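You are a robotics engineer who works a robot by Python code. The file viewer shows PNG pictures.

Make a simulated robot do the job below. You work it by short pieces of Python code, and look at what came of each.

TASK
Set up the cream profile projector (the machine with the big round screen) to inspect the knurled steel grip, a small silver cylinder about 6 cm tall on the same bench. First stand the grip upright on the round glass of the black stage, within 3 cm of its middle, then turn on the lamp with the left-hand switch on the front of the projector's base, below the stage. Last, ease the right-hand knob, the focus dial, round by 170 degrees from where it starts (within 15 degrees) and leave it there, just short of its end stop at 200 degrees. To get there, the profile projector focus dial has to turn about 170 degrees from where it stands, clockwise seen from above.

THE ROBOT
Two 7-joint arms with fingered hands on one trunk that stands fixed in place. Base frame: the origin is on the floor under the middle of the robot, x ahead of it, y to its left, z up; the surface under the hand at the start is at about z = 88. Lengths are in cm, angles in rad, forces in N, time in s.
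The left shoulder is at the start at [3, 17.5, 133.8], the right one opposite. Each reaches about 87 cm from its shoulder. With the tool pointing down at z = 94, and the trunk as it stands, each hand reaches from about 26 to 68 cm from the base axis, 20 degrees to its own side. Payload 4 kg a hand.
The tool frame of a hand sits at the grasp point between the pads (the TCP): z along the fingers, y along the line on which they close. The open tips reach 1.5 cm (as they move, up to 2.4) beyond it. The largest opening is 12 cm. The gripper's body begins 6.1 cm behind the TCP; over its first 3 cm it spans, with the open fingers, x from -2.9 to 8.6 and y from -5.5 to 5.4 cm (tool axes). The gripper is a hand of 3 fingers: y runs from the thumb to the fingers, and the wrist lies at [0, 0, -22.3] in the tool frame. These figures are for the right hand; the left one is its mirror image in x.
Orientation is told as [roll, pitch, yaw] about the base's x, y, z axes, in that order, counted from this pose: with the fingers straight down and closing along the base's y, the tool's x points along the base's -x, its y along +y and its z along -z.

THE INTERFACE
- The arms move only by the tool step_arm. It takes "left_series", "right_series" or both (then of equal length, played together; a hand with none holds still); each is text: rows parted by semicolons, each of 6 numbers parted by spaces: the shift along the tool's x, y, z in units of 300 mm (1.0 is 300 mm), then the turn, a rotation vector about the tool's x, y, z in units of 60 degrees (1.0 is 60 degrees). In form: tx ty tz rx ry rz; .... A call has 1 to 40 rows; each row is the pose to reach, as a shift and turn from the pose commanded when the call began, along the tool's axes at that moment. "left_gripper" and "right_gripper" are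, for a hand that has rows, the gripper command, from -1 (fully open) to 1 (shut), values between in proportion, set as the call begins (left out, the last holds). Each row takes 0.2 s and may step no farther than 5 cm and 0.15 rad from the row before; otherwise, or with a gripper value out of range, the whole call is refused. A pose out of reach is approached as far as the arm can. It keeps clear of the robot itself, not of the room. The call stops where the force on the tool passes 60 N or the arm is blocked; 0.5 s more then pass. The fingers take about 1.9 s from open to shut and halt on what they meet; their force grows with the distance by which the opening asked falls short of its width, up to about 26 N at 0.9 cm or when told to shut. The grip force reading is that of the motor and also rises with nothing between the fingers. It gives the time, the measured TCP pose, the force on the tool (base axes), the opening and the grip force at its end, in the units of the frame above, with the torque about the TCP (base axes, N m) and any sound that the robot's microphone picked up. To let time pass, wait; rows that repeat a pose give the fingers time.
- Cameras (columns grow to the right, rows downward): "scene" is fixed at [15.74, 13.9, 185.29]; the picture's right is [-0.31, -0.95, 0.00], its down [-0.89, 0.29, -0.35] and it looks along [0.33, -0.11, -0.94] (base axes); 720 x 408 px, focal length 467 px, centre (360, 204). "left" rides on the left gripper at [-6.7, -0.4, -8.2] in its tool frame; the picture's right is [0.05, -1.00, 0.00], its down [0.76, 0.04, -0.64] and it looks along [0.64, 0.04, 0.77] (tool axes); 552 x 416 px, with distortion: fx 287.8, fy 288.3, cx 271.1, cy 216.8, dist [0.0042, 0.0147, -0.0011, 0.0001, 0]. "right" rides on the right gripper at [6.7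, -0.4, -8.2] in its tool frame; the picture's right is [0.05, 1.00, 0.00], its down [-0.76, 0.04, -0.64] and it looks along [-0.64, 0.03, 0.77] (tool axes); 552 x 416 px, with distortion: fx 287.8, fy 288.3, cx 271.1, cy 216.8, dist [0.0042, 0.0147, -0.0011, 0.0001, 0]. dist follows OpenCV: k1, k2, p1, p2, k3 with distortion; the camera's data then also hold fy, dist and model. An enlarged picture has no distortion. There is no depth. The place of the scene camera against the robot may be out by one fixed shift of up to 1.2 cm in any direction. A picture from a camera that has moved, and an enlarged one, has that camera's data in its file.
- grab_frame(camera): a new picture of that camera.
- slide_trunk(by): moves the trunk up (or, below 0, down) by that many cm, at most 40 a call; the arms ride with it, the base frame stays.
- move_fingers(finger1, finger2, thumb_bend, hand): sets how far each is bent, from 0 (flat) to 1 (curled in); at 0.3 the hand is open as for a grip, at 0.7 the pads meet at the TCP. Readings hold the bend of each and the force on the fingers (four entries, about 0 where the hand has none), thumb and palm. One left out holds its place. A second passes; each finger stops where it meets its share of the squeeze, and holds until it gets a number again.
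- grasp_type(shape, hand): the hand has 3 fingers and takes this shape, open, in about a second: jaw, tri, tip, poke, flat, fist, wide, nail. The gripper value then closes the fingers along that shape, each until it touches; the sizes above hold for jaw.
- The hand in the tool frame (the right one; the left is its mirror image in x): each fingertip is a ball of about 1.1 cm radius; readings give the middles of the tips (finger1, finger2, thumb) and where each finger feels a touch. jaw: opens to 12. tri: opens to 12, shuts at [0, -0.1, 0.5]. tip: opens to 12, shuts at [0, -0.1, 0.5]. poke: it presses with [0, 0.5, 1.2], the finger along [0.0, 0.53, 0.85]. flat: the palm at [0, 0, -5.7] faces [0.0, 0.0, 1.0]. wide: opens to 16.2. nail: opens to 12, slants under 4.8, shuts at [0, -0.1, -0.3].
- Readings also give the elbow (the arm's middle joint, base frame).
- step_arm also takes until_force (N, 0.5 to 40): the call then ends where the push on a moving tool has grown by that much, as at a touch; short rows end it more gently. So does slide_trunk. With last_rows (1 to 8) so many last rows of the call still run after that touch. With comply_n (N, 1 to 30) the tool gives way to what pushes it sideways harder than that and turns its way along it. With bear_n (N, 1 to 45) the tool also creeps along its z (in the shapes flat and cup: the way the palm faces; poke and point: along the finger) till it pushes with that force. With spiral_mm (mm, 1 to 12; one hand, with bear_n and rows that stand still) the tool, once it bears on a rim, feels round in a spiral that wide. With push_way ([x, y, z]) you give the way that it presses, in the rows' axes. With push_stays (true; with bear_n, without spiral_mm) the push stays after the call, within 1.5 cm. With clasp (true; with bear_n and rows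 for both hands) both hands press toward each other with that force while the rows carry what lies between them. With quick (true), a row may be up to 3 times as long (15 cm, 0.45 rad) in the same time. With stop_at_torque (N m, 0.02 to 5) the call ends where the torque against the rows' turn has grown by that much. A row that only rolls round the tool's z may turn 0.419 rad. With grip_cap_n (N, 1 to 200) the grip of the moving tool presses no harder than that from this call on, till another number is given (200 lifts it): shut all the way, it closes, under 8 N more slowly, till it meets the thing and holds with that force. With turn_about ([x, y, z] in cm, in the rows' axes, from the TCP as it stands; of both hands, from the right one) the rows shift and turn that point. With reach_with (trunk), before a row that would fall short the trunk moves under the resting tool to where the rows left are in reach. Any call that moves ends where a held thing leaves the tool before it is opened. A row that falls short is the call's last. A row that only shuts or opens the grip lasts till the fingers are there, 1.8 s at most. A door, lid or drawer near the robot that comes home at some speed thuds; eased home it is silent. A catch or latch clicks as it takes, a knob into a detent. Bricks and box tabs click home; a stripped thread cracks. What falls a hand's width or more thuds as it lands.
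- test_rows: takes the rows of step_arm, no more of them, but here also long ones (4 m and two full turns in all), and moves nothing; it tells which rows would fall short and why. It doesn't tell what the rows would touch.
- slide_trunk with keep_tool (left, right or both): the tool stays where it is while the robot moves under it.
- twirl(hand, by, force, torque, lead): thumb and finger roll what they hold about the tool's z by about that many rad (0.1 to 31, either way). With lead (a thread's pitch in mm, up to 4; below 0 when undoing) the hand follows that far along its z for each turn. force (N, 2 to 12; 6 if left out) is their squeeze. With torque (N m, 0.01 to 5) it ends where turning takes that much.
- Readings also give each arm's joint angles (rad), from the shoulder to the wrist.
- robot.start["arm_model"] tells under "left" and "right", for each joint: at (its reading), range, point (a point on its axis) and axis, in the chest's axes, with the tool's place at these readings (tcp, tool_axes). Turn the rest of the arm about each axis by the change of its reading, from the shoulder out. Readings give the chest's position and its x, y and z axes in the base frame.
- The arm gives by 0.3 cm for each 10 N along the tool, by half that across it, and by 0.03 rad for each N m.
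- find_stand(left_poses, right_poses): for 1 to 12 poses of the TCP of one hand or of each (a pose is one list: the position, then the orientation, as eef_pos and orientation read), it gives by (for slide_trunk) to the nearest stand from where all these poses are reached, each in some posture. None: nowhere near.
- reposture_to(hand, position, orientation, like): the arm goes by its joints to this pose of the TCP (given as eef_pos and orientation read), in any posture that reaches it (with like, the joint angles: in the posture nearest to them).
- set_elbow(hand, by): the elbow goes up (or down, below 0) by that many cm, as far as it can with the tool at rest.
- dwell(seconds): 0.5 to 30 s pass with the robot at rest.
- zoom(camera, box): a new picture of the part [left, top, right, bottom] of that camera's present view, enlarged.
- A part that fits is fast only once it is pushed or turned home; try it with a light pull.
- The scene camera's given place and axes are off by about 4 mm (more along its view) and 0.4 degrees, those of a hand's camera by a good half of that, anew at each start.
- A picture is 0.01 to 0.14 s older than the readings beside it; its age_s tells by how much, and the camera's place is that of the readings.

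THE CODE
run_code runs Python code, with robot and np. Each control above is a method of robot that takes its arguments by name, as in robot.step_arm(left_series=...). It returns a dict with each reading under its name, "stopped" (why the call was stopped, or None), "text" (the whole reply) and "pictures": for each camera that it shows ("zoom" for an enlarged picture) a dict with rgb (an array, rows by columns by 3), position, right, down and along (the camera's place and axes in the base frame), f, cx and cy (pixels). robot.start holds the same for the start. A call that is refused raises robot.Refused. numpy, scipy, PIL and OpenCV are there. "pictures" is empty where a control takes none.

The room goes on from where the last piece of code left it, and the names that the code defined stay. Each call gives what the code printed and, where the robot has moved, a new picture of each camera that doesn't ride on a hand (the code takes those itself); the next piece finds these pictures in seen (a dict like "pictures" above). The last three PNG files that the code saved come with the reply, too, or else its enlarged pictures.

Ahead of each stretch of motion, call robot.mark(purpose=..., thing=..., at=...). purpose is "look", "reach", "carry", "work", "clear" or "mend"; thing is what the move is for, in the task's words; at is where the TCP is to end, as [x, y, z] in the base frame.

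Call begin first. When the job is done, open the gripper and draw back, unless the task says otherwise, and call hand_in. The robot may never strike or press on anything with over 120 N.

Request:
begin()

```text
The code runs in /workdir/runs/start0.
time_s: 0.0
left_eef_pos: [52.65, 36.78, 120.12]
left_orientation: [0.001, 0.0, 0.001]
left_contact_force: [-0.3, 0.6, -0.5]
left_moment: [-0.01, -0.02, 0.0]
left_grip_width: 11.99
left_finger_force: 0.0
left_shape: jaw
left_bend: [0.3, 0.3, 0.3]
left_finger forces: [0.0, 0.0, 0.0, 0.1, 0.0, 0.0]
left_fingertips: [[-1.57, 7.11, 0.55], [1.46, 7.13, 0.44], [-0.04, -7.2, 0.36]]
left_joint angles: [0.194, 0.635, -0.161, 1.386, -0.278, 1.031, 1.384]
left_elbow: [25.17, 30.73, 155.47]
right_eef_pos: [49.91, -7.91, 121.31]
right_orientation: [0.002, 0.0, 0.001]
right_contact_force: [0.4, -0.1, 0.6]
right_moment: [0.0, 0.02, 0.02]
right_grip_width: 12.01
right_finger_force: 0.0
right_shape: jaw
right_bend: [0.3, 0.3, 0.3]
right_finger forces: [0.1, 0.0, 0.0, 0.0, 0.0, 0.0]
right_fingertips: [[1.56, 6.94, 0.5], [-1.44, 7.04, 0.54], [-0.02, -7.19, 0.29]]
right_joint angles: [-0.134, 0.67, 0.175, 1.649, -0.536, 1.004, -0.962]
right_elbow: [25.95, -22.33, 157.49]
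trunk travel left (down, up): [-40.0, 14.0]
chest position: [0.02, -0.02, 133.95]
chest axes: [[1.0, -0.0002, -0.0004], [0.0002, 1.0, 0.0], [0.0004, 0.0, 1.0]]
at 0 s; pictures: scene
```

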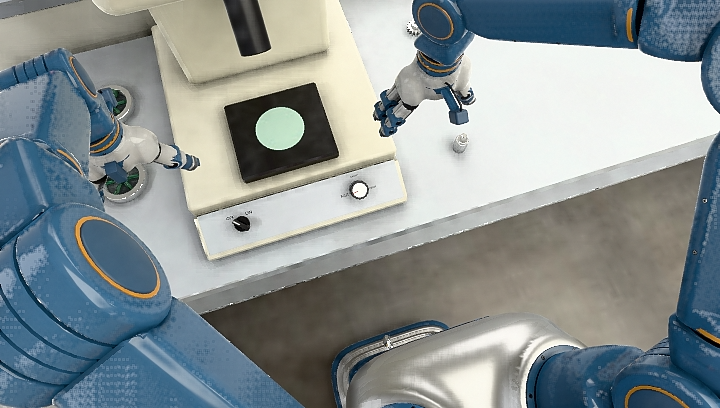

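```python
from PIL import Image
import cv2
print(robot.start.keys())
print(robot.start['arm_model'])
def save(p,name):
    Image.fromarray(np.asarray(p['rgb']).astype(np.uint8)).save(name)
def info(p): return {k:(np.round(v,3).tolist() if not isinstance(v,str) else v) for k,v in p.items() if k!='rgb'}
L=robot.grab_frame(camera='left')['pictures']['left']; R=robot.grab_frame(camera='right')['pictures']['right']
S=robot.grab_frame(camera='scene')['pictures']['scene']
print(info(L),info(R),info(S))
save(L,'L.png');save(R,'R.png')
Z=robot.zoom(camera='scene',box=[160,60,500,270])['pictures']['zoom']; print(info(Z), Z['rgb'].shape); save(Z,'Z.png')
```

```text
dict_keys(['stopped', 'text', 'time_s', 'left_eef_pos', 'left_orientation', 'left_contact_force', 'left_moment', 'left_grip_width', 'left_finger_force', 'left_shape', 'left_bend', 'left_finger forces', 'left_fingertips', 'left_joint angles', 'left_elbow', 'right_eef_pos', 'right_orientation', 'right_contact_force', 'right_moment', 'right_grip_width', 'right_finger_force', 'right_shape', 'right_bend', 'right_finger forces', 'right_fingertips', 'right_joint angles', 'right_elbow', 'trunk travel left (down, up)', 'chest position', 'chest axes', 'pictures', 'arm_model'])
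{'left': {'at': [0.19356, 0.63547, -0.16074, 1.38527, -0.27663, 1.03201, 1.38387], 'range': [[-2.25147, 2.25147], [-1.46608, 2.05949], [-2.56563, 2.56563], [0.03491, 2.56563], [-2.86234, 2.86234], [-2.00713, 2.00713], [-3.00197, 3.00197]], 'point': [[2.95, 12.01, -15.01], [2.94, 17.49, 0.02], [8.75, 21.32, 7.18], [25.01, 30.57, 21.53], [34.87, 33.43, 19.46], [52.49, 36.76, 8.75], [52.49, 36.76, 1.75]], 'axis': [[-0.0004, 0.3429, 0.9394], [-0.1922, 0.9218, -0.3365], [-0.5822, -0.3832, -0.7171], [-0.3161, 0.9193, -0.2346], [-0.8437, -0.1593, 0.5127], [-0.1856, 0.9826, 0.0], [-0.0005, -0.0001, 1.0]], 'slides': [False, False, False, False, False, False, False], 'tcp': [52.5, 36.76, -13.51], 'tool_axes': [[-1.0, 0.0002, -0.0005], [0.0002, 1.0, 0.0001], [0.0005, 0.0001, -1.0]]}, 'right': {'at': [-0.13352, 0.66968, 0.17523, 1.64864, -0.53547, 1.00304, -0.96203], 'range': [[-2.25147, 2.25147], [-1.46608, 2.05949], [-2.56563, 2.56563], [0.03491, 2.56563], [-2.86234, 2.86234], [-2.00713, 2.00713], [-3.00197, 3.00197]], 'point': [[2.95, -12.02, -15.01], [2.94, -17.51, 0.02], [9.08, -19.42, 7.66], [26.08, -22.18, 23.76], [35.29, -18.0, 21.09], [49.75, -7.93, 9.86], [49.75, -7.93, 2.86]], 'axis': [[0.0004, 0.3429, -0.9394], [-0.1334, 0.931, 0.3398], [0.6149, -0.1912, 0.7651], [-0.2669, 0.8625, 0.43], [0.692, 0.482, -0.5374], [-0.5718, 0.8204, -0.0003], [0.0005, 0.0, -1.0]], 'slides': [False, False, False, False, False, False, False], 'tcp': [49.76, -7.93, -12.4], 'tool_axes': [[-1.0, 0.0002, -0.0005], [0.0002, 1.0, 0.0], [0.0005, 0.0, -1.0]]}}
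{'position': [59.31, 36.31, 128.46], 'right': [-0.054, -0.998, -0.0], 'down': [-0.764, 0.042, 0.644], 'along': [-0.643, 0.035, -0.765], 'f': 287.8, 'cx': 271.1, 'cy': 216.8, 'fy': 288.3, 'dist': [0.004, 0.015, -0.001, 0.0, 0.0], 'model': 'radial', 'age_s': 0.052} {'position': [43.34, -8.31, 129.54], 'right': [-0.053, 0.999, -0.0], 'down': [0.765, 0.041, 0.643], 'along': [0.642, 0.034, -0.766], 'f': 287.8, 'cx': 271.1, 'cy': 216.8, 'fy': 288.3, 'dist': [0.004, 0.015, -0.001, 0.0, 0.0], 'model': 'radial', 'age_s': 0.051} {'position': [15.74, 13.9, 185.29], 'right': [-0.311, -0.95, 0.0], 'down': [-0.892, 0.292, -0.346], 'along': [0.328, -0.108, -0.938], 'f': 467.3, 'cx': 360.0, 'cy': 204.0, 'age_s': 0.02}
{'position': [15.74, 13.9, 185.29], 'right': [-0.311, -0.95, 0.0], 'down': [-0.892, 0.292, -0.346], 'along': [0.328, -0.108, -0.938], 'f': 907.9, 'cx': 418.3, 'cy': 279.8, 'age_s': 0.02} (408, 720, 3)
at 0 s; pictures: L.png, R.png, Z.png
```

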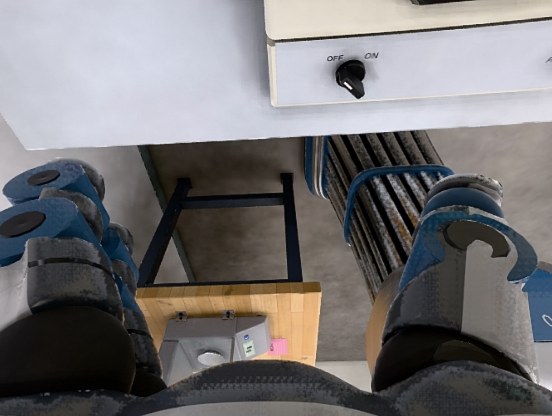

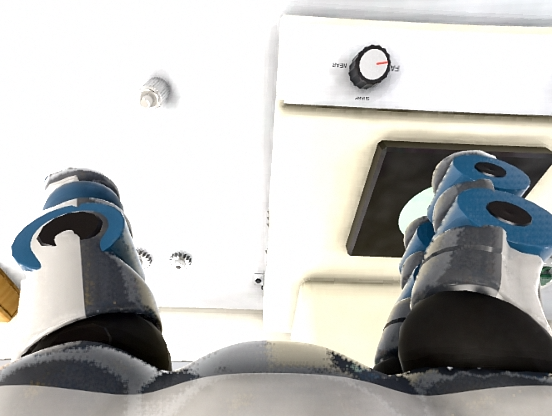

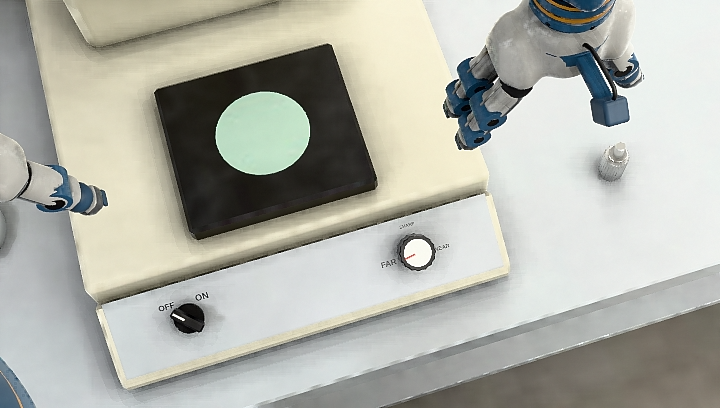

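```python
def zoom(cam,box,name=None):
    p=robot.zoom(camera=cam,box=box)['pictures']['zoom']
    if name: save(p,name)
    return p
Zg=zoom('scene',[425,122,495,162],'a.png'); print(info(Zg))
Zk=zoom('scene',[318,166,398,212],'b.png'); print(info(Zk))
Zs=zoom('scene',[200,198,280,244],'c.png'); print(info(Zs))
```

```text
{'position': [15.74, 13.9, 185.29], 'right': [-0.311, -0.95, 0.0], 'down': [-0.892, 0.292, -0.346], 'along': [0.328, -0.108, -0.938], 'f': 4766.5, 'cx': -660.0, 'cy': 836.4, 'age_s': 0.02}
{'position': [15.74, 13.9, 185.29], 'right': [-0.311, -0.95, 0.0], 'down': [-0.892, 0.292, -0.346], 'along': [0.328, -0.108, -0.938], 'f': 4144.8, 'cx': 377.7, 'cy': 337.0, 'age_s': 0.02}
{'position': [15.74, 13.9, 185.29], 'right': [-0.311, -0.95, 0.0], 'down': [-0.892, 0.292, -0.346], 'along': [0.328, -0.108, -0.938], 'f': 4144.8, 'cx': 1424.3, 'cy': 53.2, 'age_s': 0.02}
at 0 s; pictures: a.png, b.png, c.png
```

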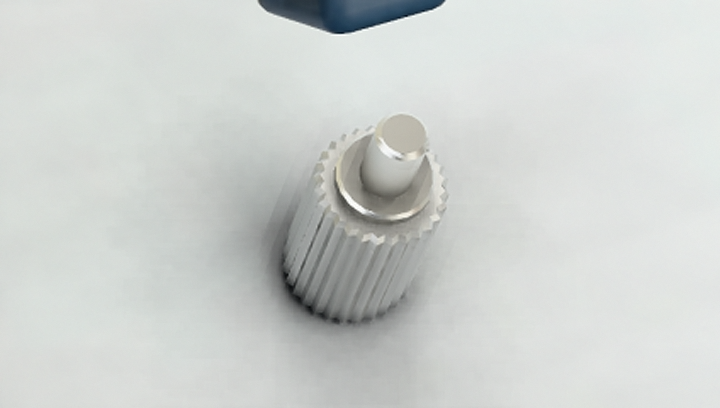

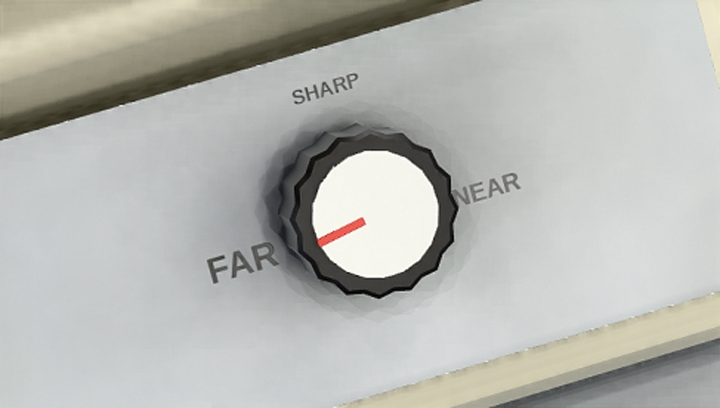

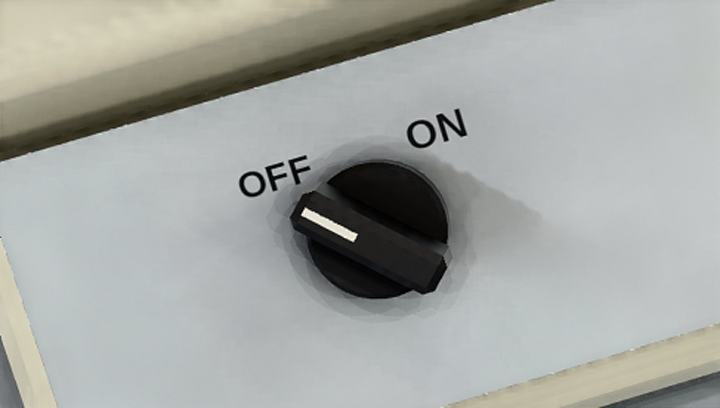

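```python
Rg=zoom('right',[110,58,202,127],'a.png'); print(info(Rg))
Rk=zoom('right',[318,30,418,105],'b.png'); print(info(Rk))
Ls=zoom('left',[305,40,397,109],'c.png'); print(info(Ls))
```

```text
{'position': [43.34, -8.31, 129.54], 'right': [-0.053, 0.999, -0.0], 'down': [0.765, 0.041, 0.643], 'along': [0.642, 0.034, -0.766], 'f': 1734.6, 'cx': 966.6, 'cy': 952.4, 'age_s': 0.051}
{'position': [43.34, -8.31, 129.54], 'right': [-0.053, 0.999, -0.0], 'down': [0.765, 0.041, 0.643], 'along': [0.642, 0.034, -0.766], 'f': 1596.1, 'cx': -258.6, 'cy': 1029.8, 'age_s': 0.051}
{'position': [59.31, 36.31, 128.46], 'right': [-0.054, -0.998, -0.0], 'down': [-0.764, 0.042, 0.644], 'along': [-0.643, 0.035, -0.765], 'f': 1731.5, 'cx': -202.8, 'cy': 1058.4, 'age_s': 0.052}
at 0 s; pictures: a.png, b.png, c.png
```

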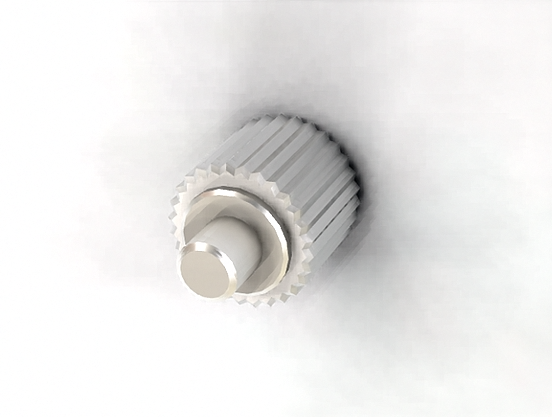

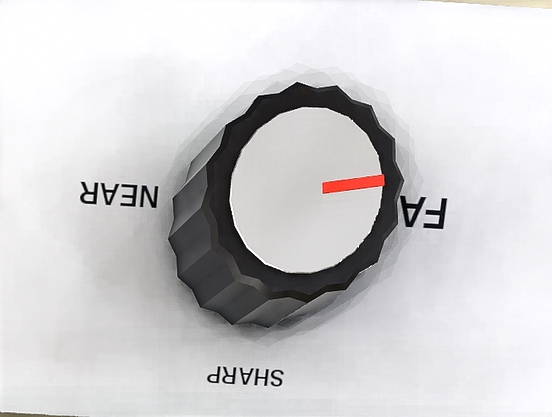

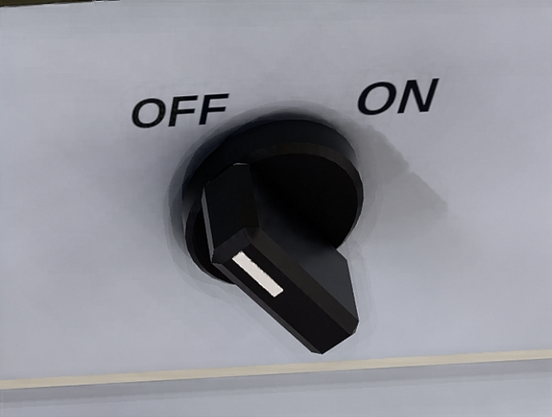

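```python
def ray(p,u,v):
    if 'dist' in p and p.get('dist') is not None:
        K=np.array([[p['f'],0,p['cx']],[0,p['fy'],p['cy']],[0,0,1]])
        x,y=cv2.undistortPoints(np.array([[[u,v]]],float),K,np.array(p['dist'],float))[0,0]
    else:
        x=(u-p['cx'])/p['f'];y=(v-p['cy'])/p['f']
    d=x*np.array(p['right'])+y*np.array(p['down'])+np.array(p['along'])
    return np.array(p['position'],float),d/np.linalg.norm(d)
def tri(*obs):
    A=np.zeros((3,3));b=np.zeros(3);rs=[ray(*o) for o in obs]
    for o,d in rs:
        M=np.eye(3)-np.outer(d,d);A+=M;b+=M@o
    X=np.linalg.solve(A,b)
    return np.round(X,2),np.round([np.linalg.norm(np.cross(X-o,d)) for o,d in rs],2)
def onz(p,u,v,z):
    o,d=ray(p,u,v);return np.round(o+d*(z-o[2])/d[2],2)
def proj(p,X):
    v=np.array(X,float)-np.array(p['position']);x=v@np.array(p['right']);y=v@np.array(p['down']);z=v@np.array(p['along'])
    if p.get('dist') is not None:
        K=np.array([[p['f'],0,p['cx']],[0,p['fy'],p['cy']],[0,0,1]])
        return cv2.projectPoints(np.array([[x,y,z]]),np.zeros(3),np.zeros(3),K,np.array(p['dist'],float))[0][0,0]
    return np.array([p['cx']+p['f']*x/z,p['cy']+p['f']*y/z])
print('grip top',tri((Zg,403,134),(Rg,205,274)))
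print('grip knurl top',tri((Zg,381,184),(Rg,241,236)))
print('grip base',tri((Zg,348,266),(Rg,297,180)))
print('knob top',tri((Zk,376,214),(Rk,307,189)))
print('red inner',tri((Zk,364,221),(Rk,323,188)))
print('red outer',tri((Zk,319,243),(Rk,384,180)))
print('SHARP',tri((Zk,326,88),(Rk,245,377)))
print('NEAR R',tri((Zk,514,182),(Rk,89,192)))
print('FAR F',tri((Zk,216,270),(Rk,437,213)))
print('OFF O',tri((Zs,252,185),(Ls,149,113)))
print('ON N',tri((Zs,452,125),(Ls,418,96)))
print('white out',tri((Zs,303,212),(Ls,237,255)))
print('white in',tri((Zs,356,238),(Ls,279,294)))
```

```text
grip top (array([ 57.7 , -24.93,  89.78]), array([0.16, 0.16]))
grip knurl top (array([ 57.06, -24.28,  88.97]), array([0.18, 0.18]))
grip base (array([ 56.6 , -23.83,  86.1 ]), array([0.24, 0.24]))
knob top (array([49.98,  2.78, 95.96]), array([0.08, 0.08]))
red inner (array([49.94,  3.1 , 95.88]), array([0.09, 0.09]))
red outer (array([49.77,  4.25, 95.81]), array([0.09, 0.09]))
SHARP (array([53.74,  2.79, 95.07]), array([0.07, 0.07]))
NEAR R (array([50.69, -0.89, 93.57]), array([0.13, 0.13]))
FAR F (array([50.83,  6.5 , 93.25]), array([0.07, 0.07]))
OFF O (array([52.39, 30.36, 95.2 ]), array([0.32, 0.32]))
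ON N (array([52.4 , 25.71, 95.01]), array([0.36, 0.36]))
white out (array([50.58, 29.05, 97.24]), array([0.33, 0.33]))
white in (array([49.78, 28.15, 96.8 ]), array([0.34, 0.34]))
at 0 s; pictures: none, as the robot has not moved
```

```python
Z1=zoom('scene',[110,0,410,170],'a.png'); print(info(Z1))
R1=zoom('right',[260,90,552,340],'b.png'); print(info(R1))
L1=zoom('left',[250,0,552,150],'c.png'); print(info(L1))
```

```text
{'position': [15.74, 13.9, 185.29], 'right': [-0.311, -0.95, 0.0], 'down': [-0.892, 0.292, -0.346], 'along': [0.328, -0.108, -0.938], 'f': 1121.5, 'cx': 600.0, 'cy': 489.6, 'age_s': 0.02}
{'position': [43.34, -8.31, 129.54], 'right': [-0.053, 0.999, -0.0], 'down': [0.765, 0.041, 0.643], 'along': [0.642, 0.034, -0.766], 'f': 481.6, 'cx': 75.2, 'cy': 211.2, 'age_s': 0.051}
{'position': [59.31, 36.31, 128.46], 'right': [-0.054, -0.998, -0.0], 'down': [-0.764, 0.042, 0.644], 'along': [-0.643, 0.035, -0.765], 'f': 535.2, 'cx': 39.1, 'cy': 400.3, 'age_s': 0.052}
at 0 s; pictures: a.png, b.png, c.png
```

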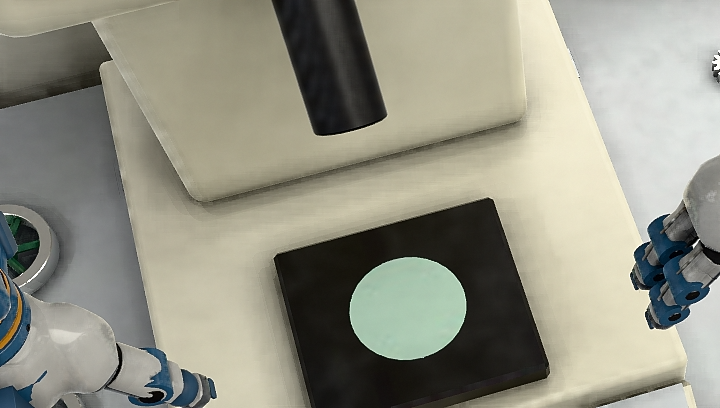

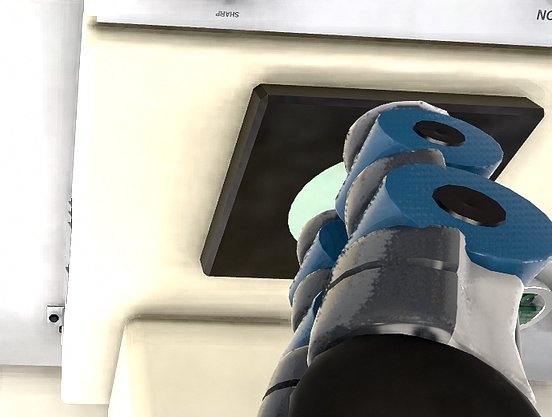

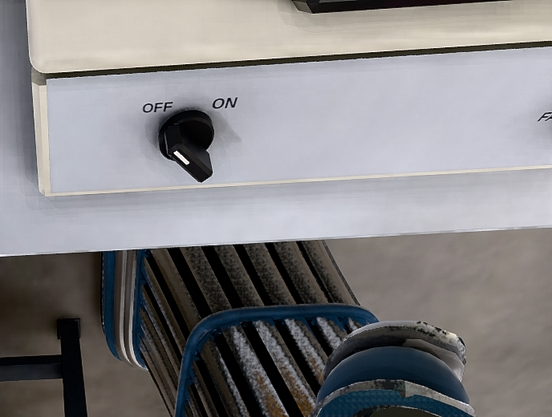

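```python
Z2=zoom('scene',[180,120,420,268],'a.png'); print(info(Z2))
R2=zoom('right',[270,5,420,118],'b.png'); print(info(R2))
L2=zoom('left',[255,0,425,128],'c.png'); print(info(L2))
```

```text
{'position': [15.74, 13.9, 185.29], 'right': [-0.311, -0.95, 0.0], 'down': [-0.892, 0.292, -0.346], 'along': [0.328, -0.108, -0.938], 'f': 1288.3, 'cx': 525.4, 'cy': 231.6, 'age_s': 0.02}
{'position': [43.34, -8.31, 129.54], 'right': [-0.053, 0.999, -0.0], 'down': [0.765, 0.041, 0.643], 'along': [0.642, 0.034, -0.766], 'f': 1064.0, 'cx': 3.9, 'cy': 777.2, 'age_s': 0.051}
{'position': [59.31, 36.31, 128.46], 'right': [-0.054, -0.998, -0.0], 'down': [-0.764, 0.042, 0.644], 'along': [-0.643, 0.035, -0.765], 'f': 938.6, 'cx': 52.3, 'cy': 701.9, 'age_s': 0.052}
at 0 s; pictures: a.png, b.png, c.png
```

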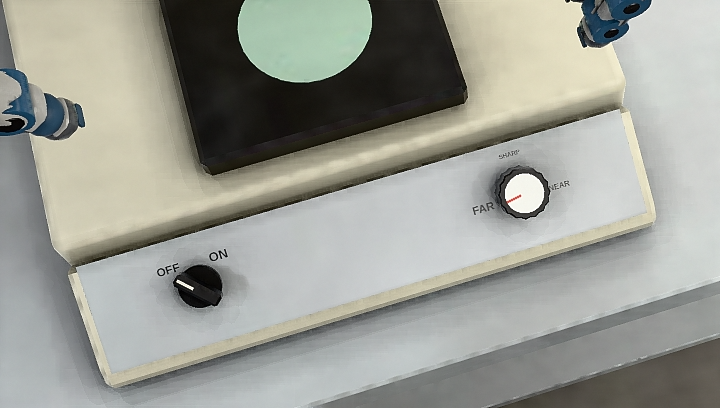

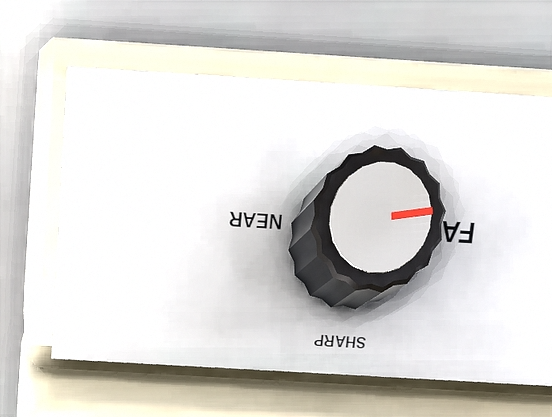

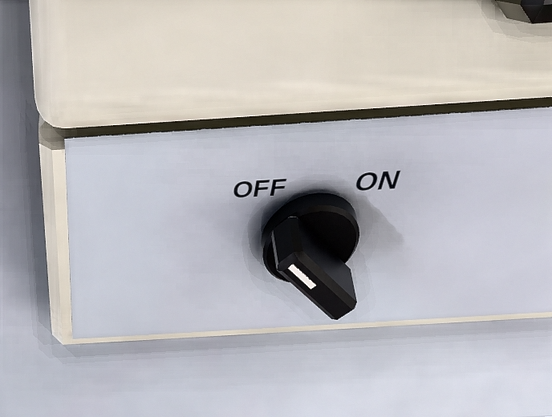

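```python
Z3=zoom('scene',[190,76,390,190],'a.png'); print(info(Z3))
R3=zoom('right',[335,125,552,275],'b.png'); print(info(R3))
Z4=zoom('scene',[200,0,320,68],'c.png'); print(info(Z4))
```

```text
{'position': [15.74, 13.9, 185.29], 'right': [-0.311, -0.95, 0.0], 'down': [-0.892, 0.292, -0.346], 'along': [0.328, -0.108, -0.938], 'f': 1672.5, 'cx': 610.5, 'cy': 458.1, 'age_s': 0.02}
{'position': [43.34, -8.31, 129.54], 'right': [-0.053, 0.999, -0.0], 'down': [0.765, 0.041, 0.643], 'along': [0.642, 0.034, -0.766], 'f': 747.7, 'cx': -165.8, 'cy': 251.8, 'age_s': 0.051}
{'position': [15.74, 13.9, 185.29], 'right': [-0.311, -0.95, 0.0], 'down': [-0.892, 0.292, -0.346], 'along': [0.328, -0.108, -0.938], 'f': 2803.8, 'cx': 960.0, 'cy': 1224.0, 'age_s': 0.02}
at 0 s; pictures: a.png, b.png, c.png
```

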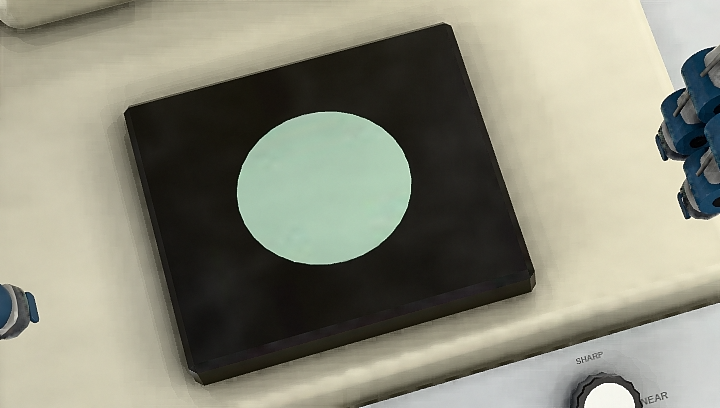

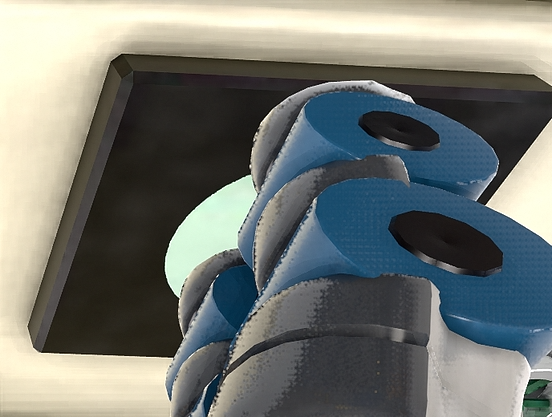

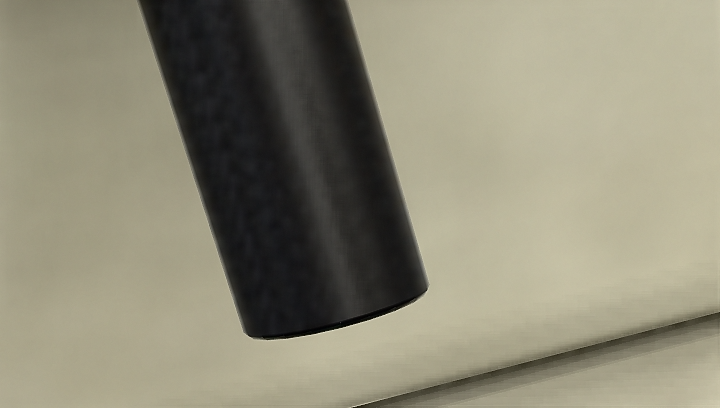

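```python
from scipy.optimize import least_squares
from scipy.spatial.transform import Rotation as Rot
obs={
'pTL':[('s',Z2,77,265),('l',L2,65,139)],
'pBL':[('s',Z2,113,374),('l',L2,72,338)],
'pTR':[('s',Z2,620,110),('r',R2,52,358)],
'pBR':[('s',Z2,646,212),('r',R2,66,68)],
'knob':[('s',Zk,376,214),('r',Rk,307,189)],
'redi':[('s',Zk,364,221),('r',Rk,323,188)],
'redo':[('s',Zk,319,243),('r',Rk,384,180)],
'SHARP':[('s',Zk,326,88),('r',Rk,245,377)],
'NEAR':[('s',Zk,514,182),('r',Rk,89,192)],
'FAR':[('s',Zk,216,270),('r',Rk,437,213)],
'OFF':[('s',Zs,252,185),('l',Ls,149,113)],
'ON':[('s',Zs,452,125),('l',Ls,418,96)],
'wo':[('s',Zs,303,212),('l',Ls,237,255)],
'wi':[('s',Zs,356,238),('l',Ls,279,294)],
'stFRb':[('s',Z3,531,292),('r',R3,123,55)],
'stFRt':[('s',Z3,527,270),('r',R3,133,71)],
'stBRt':[('s',Z3,444,24),('r',R3,44,351)],
'stFLb':[('s',Z3,203,384),('r',R3,534,75),('l',L2,531,23)],
'gtop':[('s',Zg,403,134),('r',Rg,205,274)],
}
names=list(obs)
def adj(p,par):
    q={k:v for k,v in p.items() if k!='rgb'};Rm=Rot.from_rotvec(par[3:]).as_matrix()
    q['position']=np.array(p['position'])+par[:3]
    for k in('right','down','along'): q[k]=Rm@np.array(p[k])
    return q
def res(x):
    cp={'s':x[0:6],'l':x[6:12],'r':x[12:18]};P=dict(zip(names,x[18:].reshape(-1,3)));r=[]
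    for n in names:
        for c,p,u,v in obs[n]:
            r+=list((proj(adj(p,cp[c]),P[n])-[u,v])/(1.5 if n[:2]!='st' else 2.5))
    r+=list(cp['s'][:3]/0.7)+list(cp['s'][3:]/0.005)
    for c in'lr': r+=list(cp[c][:3]/0.17)+list(cp[c][3:]/0.003)
    r+=[(P['pTL'][2]-P['pTR'][2])/.05,(P['pBL'][2]-P['pBR'][2])/.05,(P['stFRt'][2]-P['stBRt'][2])/.1,(P['stFRb'][2]-P['stFLb'][2])/.1]
    n=np.cross(P['pTR']-P['pTL'],P['pBL']-P['pTL']);n/=np.linalg.norm(n)
    for k in('pBR','SHARP','NEAR','FAR','OFF','ON'): r.append((P[k]-P['pTL'])@n/.06)
    return np.array(r)
x0=np.concatenate([np.zeros(18)]+[tri(*[o[1:] for o in obs[n]])[0] for n in names])
sol=least_squares(res,x0);x=sol.x
print(sol.cost,np.round(x[:18].reshape(3,6),3))
P=dict(zip(names,x[18:].reshape(-1,3)))
for n in names: print(n,np.round(P[n],2))
CP={'s':x[0:6],'l':x[6:12],'r':x[12:18]}
n=np.cross(P['pBL']-P['pTL'],P['pTR']-P['pTL']);n/=np.linalg.norm(n);print('normal',n,np.degrees(np.arccos(n[2])))
print(np.round(sol.fun,1))
```

```text
20.171612187428167 [[-0.035  0.07  -0.484 -0.     0.     0.007]
 [ 0.288 -0.081 -0.162 -0.001 -0.003  0.001]
 [-0.286  0.077  0.191  0.003  0.003  0.   ]]
pTL [54.39 36.09 95.42]
pBL [47.04 36.11 91.36]
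pTR [54.35 -6.02 95.4 ]
pBR [47.11 -6.03 91.38]
knob [49.72  3.08 95.9 ]
redi [49.69  3.4  95.83]
redo [49.5   4.55 95.78]
SHARP [53.53  3.11 94.93]
NEAR [50.51 -0.58 93.33]
FAR [50.54  6.8  93.28]
OFF [52.5  30.42 94.38]
ON [52.51 25.74 94.38]
wo [50.66 29.1  96.51]
wi [49.85 28.18 96.09]
stFRb [56.84  5.43 98.85]
stFRt [ 57.12   5.47 100.27]
stBRt [ 74.5    5.6  100.28]
stFLb [56.87 24.22 98.88]
gtop [ 55.58 -22.61  94.65]
normal [-4.82918622e-01  1.64779131e-04  8.75665220e-01] 28.87619778851848
[-0.7  1.2  0.4 -0.3 -0.4 -0.1  0.2 -0.  -0.2 -0.7  0.  -0.1  0.7 -0.1
  0.3 -0.1  0.2  0.3  0.1  0.3 -0.2 -0.2 -0.1 -0.2 -0.1 -0.2 -0.1 -0.2
  0.2 -0.3  0.3 -0.2 -1.   0.1 -0.9 -0.2  0.2 -0.2  0.2 -0.1  0.4 -0.3
 -0.3  0.1 -0.3  0.3  0.3 -0.1  0.1 -0.1 -0.1  0.  -0.3  0.3  0.3 -0.1
  0.7 -0.7  0.7 -0.1  1.   2.   0.2  1.8 -0.4  0.4 -0.5  0.2  2.5 -0.7
  0.4  0.5 -0.9 -0.1  0.1 -0.   0.1 -0.  -0.1  0.1 -0.7 -0.1  0.1  1.5
  1.7 -0.5 -1.  -0.3 -1.   0.4 -1.7  0.5  1.1  0.9  0.9  0.2  0.3 -0.3
 -0.1 -0.3  0.4  0.2 -0.6  0.2 -0.1  0.1]
at 0 s; pictures: none, as the robot has not moved
```

```python
A=lambda p,c:adj(p,CP[c])
def ell(p,mask):
    cs,_=cv2.findContours(mask.astype(np.uint8),cv2.RETR_EXTERNAL,cv2.CHAIN_APPROX_NONE);c=max(cs,key=cv2.contourArea)[:,0];return c
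im=Z3['rgb'].astype(int);m=(im[...,1]>im[...,0]+15)&(im[...,1]>150)
c=ell(Z3,m);pts=np.array([onz(A(Z3,'s'),u,v,100.35) for u,v in c])
def circ(pts):
    Am=np.c_[2*pts[:,0],2*pts[:,1],np.ones(len(pts))];s=np.linalg.lstsq(Am,(pts[:,:2]**2).sum(1),rcond=None)[0];return s[:2],np.sqrt(s[2]+s[0]**2+s[1]**2)
print('glass',circ(pts))
for uv in[(130,107),(444,24),(527,270),(196,366)]: print(onz(A(Z3,'s'),*uv,100.3))
# lens bottom: side points
for z in (112,114,116,118,120,122): 
    a=onz(A(Z4,'s'),245,333,z);b=onz(A(Z4,'s'),429,287,z);print(z,(a+b)/2,np.linalg.norm(a-b))
# column foot
for uv in[(200,203),(524,121)]: print('col',onz(A(Z1,'s'),*uv,98.8))
for uv in [(100,22),(20,36),(0,30)]:
    o,d=ray(A(Z1,'s'),*uv);print('head',[np.round(o+d*(X-o[0])/d[0],1) for X in (55,60,65,70,75,80)])
for z in(87.5,88,88.5):
    print('base',z,onz(A(Zg,'s'),347,266,z),onz(A(Rg,'r'),297,180,z))
for z in(91.5,92,92.5,93):
    print('knurl top',z,onz(A(Zg,'s'),381,184,z),onz(A(Rg,'r'),241,236,z))
for z in(93.5,94,94.5,95):
    print('top',z,onz(A(Zg,'s'),403,134,z),onz(A(Rg,'r'),205,274,z))
print(np.linalg.norm(onz(A(Zg,'s'),313,184,92)-onz(A(Zg,'s'),449,184,92)))
```

```text
glass (array([66.05666064, 15.06257071]), np.float64(4.931430321194724))
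[ 74.61  24.53 100.3 ]
[ 74.53   5.53 100.3 ]
[ 57.45   5.51 100.3 ]
[ 57.36  24.53 100.3 ]
112 [ 76.315  15.115 112.   ] 5.910211502137635
114 [ 74.655  15.085 114.   ] 5.750217387195026
116 [ 72.985  15.055 116.   ] 5.590223609123344
118 [ 71.32   15.025 118.   ] 5.430147327651431
120 [ 69.655  14.99  120.   ] 5.260237637217545
122 [ 67.99  14.96 122.  ] 5.100156860332828
col [83.02 30.28 98.8 ]
col [ 8.274e+01 -8.000e-02  9.880e+01]
head [array([ 55. ,  23.4, 147.5]), array([ 60. ,  24.6, 142.7]), array([ 65. ,  25.8, 138. ]), array([ 70. ,  27. , 133.3]), array([ 75. ,  28.1, 128.5]), array([ 80. ,  29.3, 123.8])]
head [array([ 55. ,  26.6, 147.8]), array([ 60. ,  28.2, 143. ]), array([ 65. ,  29.8, 138.3]), array([ 70. ,  31.4, 133.6]), array([ 75. ,  33. , 128.9]), array([ 80. ,  34.6, 124.2])]
head [array([ 55. ,  27.1, 148.3]), array([ 60. ,  28.8, 143.6]), array([ 65. ,  30.5, 139. ]), array([ 70. ,  32.1, 134.3]), array([ 75. ,  33.8, 129.7]), array([ 80. ,  35.5, 125. ])]
base 87.5 [ 55.98 -23.01  87.5 ] [ 55.86 -22.94  87.5 ]
base 88 [ 55.78 -22.82  88.  ] [ 55.71 -22.76  88.  ]
base 88.5 [ 55.57 -22.63  88.5 ] [ 55.56 -22.59  88.5 ]
knurl top 91.5 [ 55.97 -22.95  91.5 ] [ 55.86 -22.95  91.5 ]
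knurl top 92 [ 55.75 -22.75  92.  ] [ 55.69 -22.76  92.  ]
knurl top 92.5 [ 55.54 -22.55  92.5 ] [ 55.53 -22.57  92.5 ]
knurl top 93 [ 55.32 -22.35  93.  ] [ 55.36 -22.38  93.  ]
top 93.5 [ 56.09 -23.06  93.5 ] [ 55.99 -23.08  93.5 ]
top 94 [ 55.87 -22.86  94.  ] [ 55.82 -22.88  94.  ]
top 94.5 [ 55.65 -22.66  94.5 ] [ 55.64 -22.67  94.5 ]
top 95 [ 55.42 -22.46  95.  ] [ 55.46 -22.47  95.  ]
2.9727092020579504
at 0 s; pictures: none, as the robot has not moved
```

```python
from scipy.spatial.transform import Slerp
from scipy.interpolate import CubicSpline
R0=np.diag([-1.,1,-1])
def Rof(o): return Rot.from_euler('xyz',o).as_matrix()@R0
def rpy(Rm): return Rot.from_matrix(Rm@R0.T).as_euler('xyz')
def ori(tilt,az=0,spin=0):  # lean forward by tilt toward azimuth az; spin clockwise (seen from above) about tool z
    return Rot.from_euler('z',az,degrees=True).as_matrix()@Rot.from_euler('y',-tilt,degrees=True).as_matrix()@R0@Rot.from_euler('z',spin,degrees=True).as_matrix()
last=robot.start
cmd={h:(np.array(last[h+'_eef_pos'],float),Rof(last[h+'_orientation'])) for h in('left','right')}
def sync(h): cmd[h]=(np.array(last[h+'_eef_pos'],float),Rof(last[h+'_orientation']))
def rows(h,poses,start=None):
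    p0,Rm=start or cmd[h];out=[]
    for p,Q in poses:
        t=Rm.T@(p-p0)/30;r=Rot.from_matrix(Rm.T@Q).as_rotvec()/(np.pi/3)
        out.append(' '.join('%.5f'%v for v in(*t,*r)))
    return '; '.join(out)
def path(h,way,step=3.5,rstep=0.11,n=None,start=None):
    W=[start or cmd[h]]+[(np.array(p,float),Q) for p,Q in way]
    d=[max(np.linalg.norm(b[0]-a[0])/step,Rot.from_matrix(a[1].T@b[1]).magnitude()/rstep,1e-3) for a,b in zip(W,W[1:])]
    s=np.r_[0,np.cumsum(d)];Pp=np.array([w[0] for w in W])
    sp=CubicSpline(s,Pp,bc_type='natural');sl=Slerp(s,Rot.from_matrix([w[1] for w in W]))
    n=n or max(2,int(np.ceil(s[-1]*1.3)))
    t=np.linspace(0,1,201);v=np.minimum(1,np.minimum(t,1-t)/0.25+0.15);u=np.r_[0,np.cumsum((v[1:]+v[:-1])/2)];u/=u[-1]
    ss=np.clip(np.interp(np.arange(1,n+1)/n,t,u)*s[-1],0,s[-1])
    return [(sp(a),sl(a).as_matrix()) for a in ss]
def show(r,hs):
    print('t',r['time_s'],'stopped',r['stopped'])
    for h in hs:
        print(h,{k[len(h)+1:]:r[k] for k in r if k.startswith(h+'_')})
    for k in r:
        if 'sound' in k: print(k,r[k])
def go(h,poses,grip=None,**kw):
    global last
    a={h+'_series':rows(h,poses)}
    if grip is not None:a[h+'_gripper']=grip
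    last=robot.step_arm(**a,**kw)
    if last['stopped']: sync(h)
    else: cmd[h]=poses[-1]
    show(last,[h]);return last
gw=lambda w:1-w/6
G=np.array([0,-0.2,0.9])
Qg=ori(30,0);grip=np.array([55.72,-22.78,88.0])
pg=grip+[0,0,2.55]-Qg@G
Qp=ori(30,20);pp=np.array([66.0,15.05,100.35+2.55])-Qp@G
pre=pg-8*Qg[:,2]
print(pg,pp,pre)
print(robot.find_stand(right_poses=[[*pg,*rpy(Qg)],[*pp,*rpy(Qp)],[*(pp+[0,0,3]),*rpy(Qp)]])['text'])
way=[(pre,Qg),(pg,Qg),(pg+[0,0,16],Qg),(np.array([59,-3,108.]),ori(30,10)),(pp+[0,0,3],Qp),(pp,Qp)]
print(robot.test_rows(right_series=rows('right',way))['text'])
```

```text
[ 55.27       -22.58        91.32942286] [ 65.50873429  15.08402946 103.67942286] [ 51.27       -22.58        98.25762609]
by: -10.0
every row is in reach
right fingertips at the last pose, as now bent (base frame): [[62.1, 21.2, 102.5], [64.5, 22.1, 104.0], [68.0, 8.3, 103.5]]
at 0 s; pictures: scene
```

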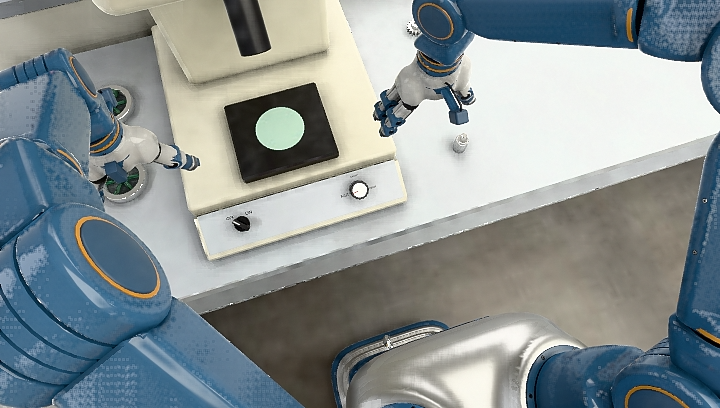

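```python
robot.mark(purpose='reach',thing='knurled steel grip',at=pg.tolist())
go('right',path('right',[(pre,Qg)]),grip=gw(7))
Rp=robot.grab_frame(camera='right')['pictures']['right'];save(Rp,'a.png');print(info(Rp))
u,v=proj(A(Rp,'r'),grip+[0,0,3]);print(u,v)
Rg2=zoom('right',[u-80,v-60,u+80,v+60],'b.png');print(info(Rg2))
```

```text
t 2.7 stopped None
right {'eef_pos': [51.2, -22.6, 98.38], 'orientation': [-0.003, -0.523, 0.003], 'contact_force': [-0.2, 0.2, 0.9], 'moment': [-0.01, 0.03, -0.03], 'grip_width': 6.96, 'finger_force': 0.0, 'shape': 'jaw', 'bend': [0.47, 0.47, 0.47], 'finger forces': [0.1, 0.0, 0.0, 0.0, 0.0, 0.0], 'fingertips': [[1.5, 4.54, 0.47], [-1.56, 4.53, 0.51], [-0.03, -4.68, 0.3]], 'joint angles': [-0.452, 1.279, -0.876, 2.0, -0.667, -0.616, -0.675], 'elbow': [33.33, -8.68, 144.8]}
{'position': [41.37, -22.93, 102.16], 'right': [-0.049, 0.998, -0.03], 'down': [0.34, 0.045, 0.939], 'along': [0.939, 0.036, -0.342], 'f': 287.8, 'cx': 271.1, 'cy': 216.8, 'fy': 288.3, 'dist': [0.004, 0.015, -0.001, 0.0, 0.0], 'model': 'radial', 'age_s': 0.038}
265.40064069634104 124.46736209386145
{'position': [41.37, -22.93, 102.16], 'right': [-0.049, 0.998, -0.03], 'down': [0.34, 0.045, 0.939], 'along': [0.939, 0.036, -0.342], 'f': 993.5, 'cx': 295.5, 'cy': 525.5, 'age_s': 0.038}
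at 3 s; pictures: scene, a.png, b.png
```

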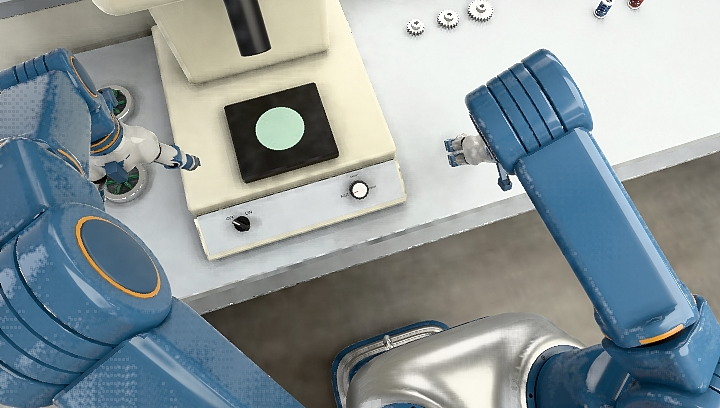

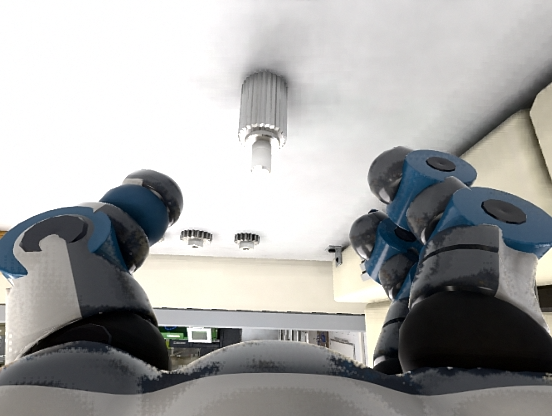

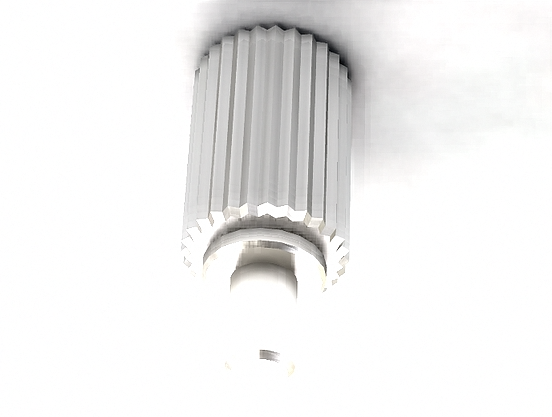

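```python
def camR(p): return np.array([p['right'],p['down'],p['along']]).T
CL={'r':np.r_[camR(R).T@CP['r'][:3],camR(R).T@CP['r'][3:]],'l':np.r_[camR(L).T@CP['l'][:3],camR(L).T@CP['l'][3:]]}
def A(p,c):
    if c=='s': return adj(p,CP['s'])
    M=camR(p);return adj(p,np.r_[M@CL[c][:3],M@CL[c][3:]])
print('knurl top',tri((A(Zg,'s'),381,184),(A(Rg,'r'),241,236),(A(Rg2,'r'),265,256)))
print('raw',tri((Rg,241,236),(Rg2,265,256)))
print('base',tri((A(Zg,'s'),347,266),(A(Rg,'r'),297,180),(A(Rg2,'r'),272,78)))
print('top',tri((A(Zg,'s'),403,134),(A(Rg,'r'),205,274),(A(Rg2,'r'),260,368)))
def overlay(p,pp_,curves,name):
    im=np.ascontiguousarray(p['rgb']).astype(np.uint8).copy()
    for cv_ in curves:
        pts=np.array([proj(pp_,X) for X in cv_]);cv2.polylines(im,[np.round(pts*16).astype(np.int32)],False,(255,0,0),1,cv2.LINE_AA,4)
    Image.fromarray(im).save(name)
def ring(c,r,n=(0,0,1)):
    n=np.array(n,float);a=np.cross(n,[0,1,0]);a/=np.linalg.norm(a);b=np.cross(n,a)
    return [np.array(c)+r*(np.cos(t)*a+np.sin(t)*b) for t in np.linspace(0,2*np.pi,50)]
overlay(Rg2,A(Rg2,'r'),[ring(grip,1.5),ring(grip+[0,0,4],1.5),ring(grip+[0,0,6.2],0.55)],'a.png')
```

```text
knurl top (array([ 55.84, -22.89,  91.71]), array([0.04, 0.05, 0.04]))
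raw (array([ 56.12, -23.02,  91.79]), array([0.03, 0.03]))
base (array([ 55.85, -22.91,  87.7 ]), array([0.04, 0.06, 0.03]))
top (array([ 55.87, -22.9 ,  93.93]), array([0.03, 0.03, 0.02]))
at 3 s; pictures: a.png
```

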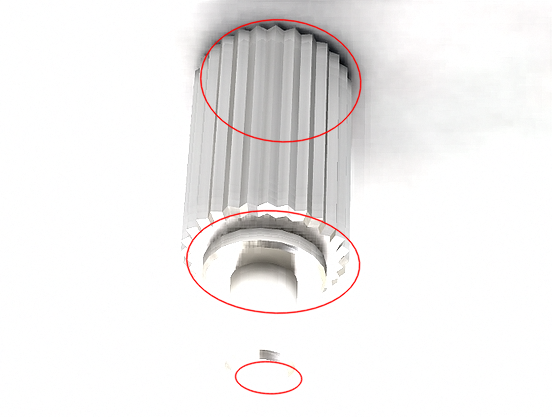

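```python
grip=np.array([55.95,-22.95,87.75]);G=np.array([0,-0.25,0.5]);hG=2.5
pg=grip+[0,0,hG]-Qg@G
robot.mark(purpose='reach',thing='knurled steel grip',at=pg.tolist())
go('right',path('right',[(pg,Qg)],step=2.2),grip=gw(5.5))
Rp=robot.grab_frame(camera='right')['pictures']['right'];save(Rp,'a.png')
if not last['stopped'] and np.linalg.norm(last['right_contact_force'])<4:
    go('right',[cmd['right']],grip=1,grip_cap_n=15)
    Rp2=robot.grab_frame(camera='right')['pictures']['right'];save(Rp2,'b.png')
    print(last['text'])
```

```text
t 4.4 stopped None
right {'eef_pos': [55.6, -22.68, 90.76], 'orientation': [-0.003, -0.523, 0.003], 'contact_force': [-0.8, 0.1, 0.4], 'moment': [0.02, -0.01, 0.02], 'grip_width': 5.48, 'finger_force': 0.0, 'shape': 'jaw', 'bend': [0.52, 0.52, 0.52], 'finger forces': [0.0, 0.0, 0.0, 0.0, 0.0, 0.0], 'fingertips': [[1.43, 3.73, 0.5], [-1.53, 3.84, 0.56], [0.07, -3.84, 0.26]], 'joint angles': [-0.302, 1.466, -0.798, 1.684, -0.648, -0.529, -0.635], 'elbow': [35.42, -10.97, 137.18]}
t 7.3 stopped None
right {'eef_pos': [55.61, -22.71, 90.76], 'orientation': [-0.003, -0.523, 0.003], 'contact_force': [-0.4, -0.9, 0.4], 'mean force': [-0.01, 0.11, 0.17], 'moment': [0.03, 0.03, -0.02], 'grip_width': 2.22, 'finger_force': 11.6, 'shape': 'jaw', 'bend': [0.66, 0.67, 0.59], 'finger forces': [5.4, 3.8, 0.0, 0.1, 9.2, 0.0], 'fingertips': [[1.63, 1.78, 0.57], [-1.62, 1.57, 0.42], [0.01, -2.78, 0.27]], 'touch': [[1.2, 0.88, 0.73], [-1.09, 0.91, 0.2], [0.07, -1.79, 0.22]], 'joint angles': [-0.3, 1.466, -0.798, 1.684, -0.649, -0.529, -0.635], 'elbow': [35.53, -11.12, 137.05]}
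time_s: 7.3
left_eef_pos: [52.64, 36.75, 120.11]
left_orientation: [0.001, 0.0, 0.001]
left_contact_force: [0.4, -0.1, 0.4]
left_mean force: [0.01, -0.14, -0.14]
left_moment: [0.01, 0.01, -0.01]
left_grip_width: 11.99
left_finger_force: 0.1
left_shape: jaw
left_bend: [0.3, 0.3, 0.3]
left_finger forces: [0.0, 0.0, 0.0, 0.0, 0.0, 0.0]
left_fingertips: [[-1.57, 7.11, 0.55], [1.46, 7.13, 0.44], [-0.04, -7.2, 0.36]]
left_joint angles: [0.194, 0.635, -0.161, 1.386, -0.278, 1.031, 1.384]
left_elbow: [25.17, 30.73, 155.47]
right_eef_pos: [55.61, -22.71, 90.76]
right_orientation: [-0.003, -0.523, 0.003]
right_contact_force: [-0.4, -0.9, 0.4]
right_mean force: [-0.01, 0.11, 0.17]
right_moment: [0.03, 0.03, -0.02]
right_grip_width: 2.22
right_finger_force: 11.6
right_shape: jaw
right_bend: [0.66, 0.67, 0.59]
right_finger forces: [5.4, 3.8, 0.0, 0.1, 9.2, 0.0]
right_fingertips: [[1.63, 1.78, 0.57], [-1.62, 1.57, 0.42], [0.01, -2.78, 0.27]]
right_touch: [[1.2, 0.88, 0.73], [-1.09, 0.91, 0.2], [0.07, -1.79, 0.22]]
right_joint angles: [-0.3, 1.466, -0.798, 1.684, -0.649, -0.529, -0.635]
right_elbow: [35.53, -11.12, 137.05]
right joints allow a turn about the tool's z of: [6.283, -3.142]
trunk travel left (down, up): [-40.0, 14.0]
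chest position: [0.03, -0.03, 133.95]
chest axes: [[1.0, -0.0001, -0.0005], [0.0001, 1.0, 0.0], [0.0005, 0.0, 1.0]]
at 7 s; pictures: scene, a.png, b.png
```

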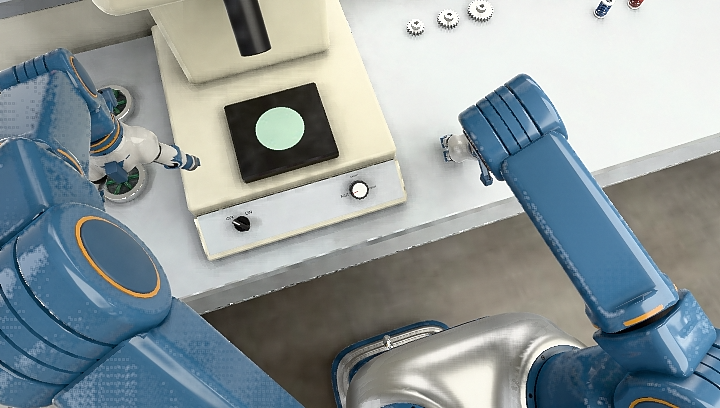

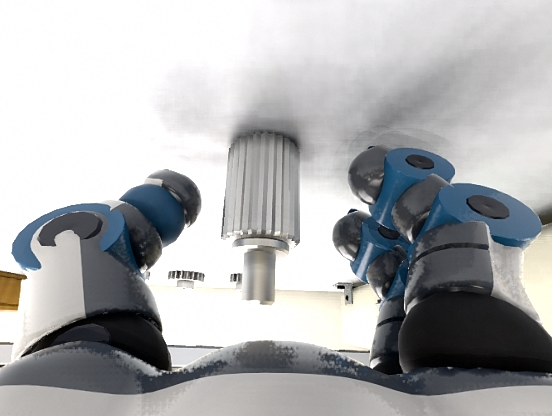

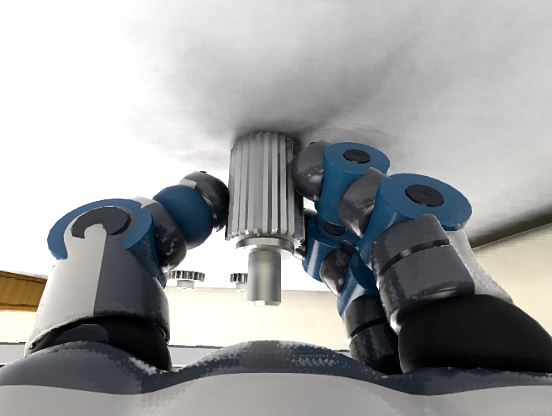

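```python
Hg=zoom('right',[180,110,350,320],'b.png')
Qp=ori(30,20);glass=np.array([66.05,15.05,100.35]);pp=glass+[0,0,hG]-Qp@G
robot.mark(purpose='carry',thing='knurled steel grip',at=pp.tolist())
mid=np.array([61.5,4.0,107.5])
ps=path('right',[(pg+[0,0.2,7],Qg),(np.array([56.6,-17.5,105.5]),ori(30,3)),(np.array([58.8,-7,108.3]),ori(30,9)),(mid,ori(30,15))],step=3.2)
print(np.round([p for p,_ in ps],1))
go('right',ps)
Rp=robot.grab_frame(camera='right')['pictures']['right'];save(Rp,'a.png')
Hg2=zoom('right',[180,110,350,320],'c.png')
```

```text
[[ 55.7 -22.8  91.5]
 [ 55.7 -22.8  93.1]
 [ 55.7 -22.8  95.4]
 [ 55.7 -22.4  98.2]
 [ 55.9 -21.3 101. ]
 [ 56.2 -19.6 103.5]
 [ 56.6 -17.4 105.6]
 [ 57.1 -14.9 106.9]
 [ 57.7 -12.1 107.8]
 [ 58.3  -9.1 108.2]
 [ 59.   -6.2 108.3]
 [ 59.7  -3.3 108.2]
 [ 60.4  -0.5 108. ]
 [ 60.9   1.7 107.8]
 [ 61.3   3.2 107.6]
 [ 61.5   4.  107.5]]
t 11.0 stopped None
right {'eef_pos': [61.45, 3.9, 107.55], 'orientation': [0.002, -0.522, 0.254], 'contact_force': [-0.7, 0.8, -1.9], 'moment': [0.01, -0.01, 0.01], 'grip_width': 2.16, 'finger_force': 15.1, 'shape': 'jaw', 'bend': [0.67, 0.73, 0.6], 'finger forces': [8.0, 6.0, 0.0, 0.0, 13.0, 0.1], 'fingertips': [[1.59, 1.64, 0.53], [-1.62, 1.56, 0.46], [0.01, -2.57, 0.33]], 'touch': [[1.16, 0.91, 0.57], [-1.12, 0.81, 0.15], [0.09, -1.68, 0.19]], 'joint angles': [-0.422, 1.108, -0.169, 1.506, -1.033, 0.23, -0.559], 'elbow': [32.19, -9.85, 148.87]}
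at 11 s; pictures: scene, b.png, a.png, c.png
```

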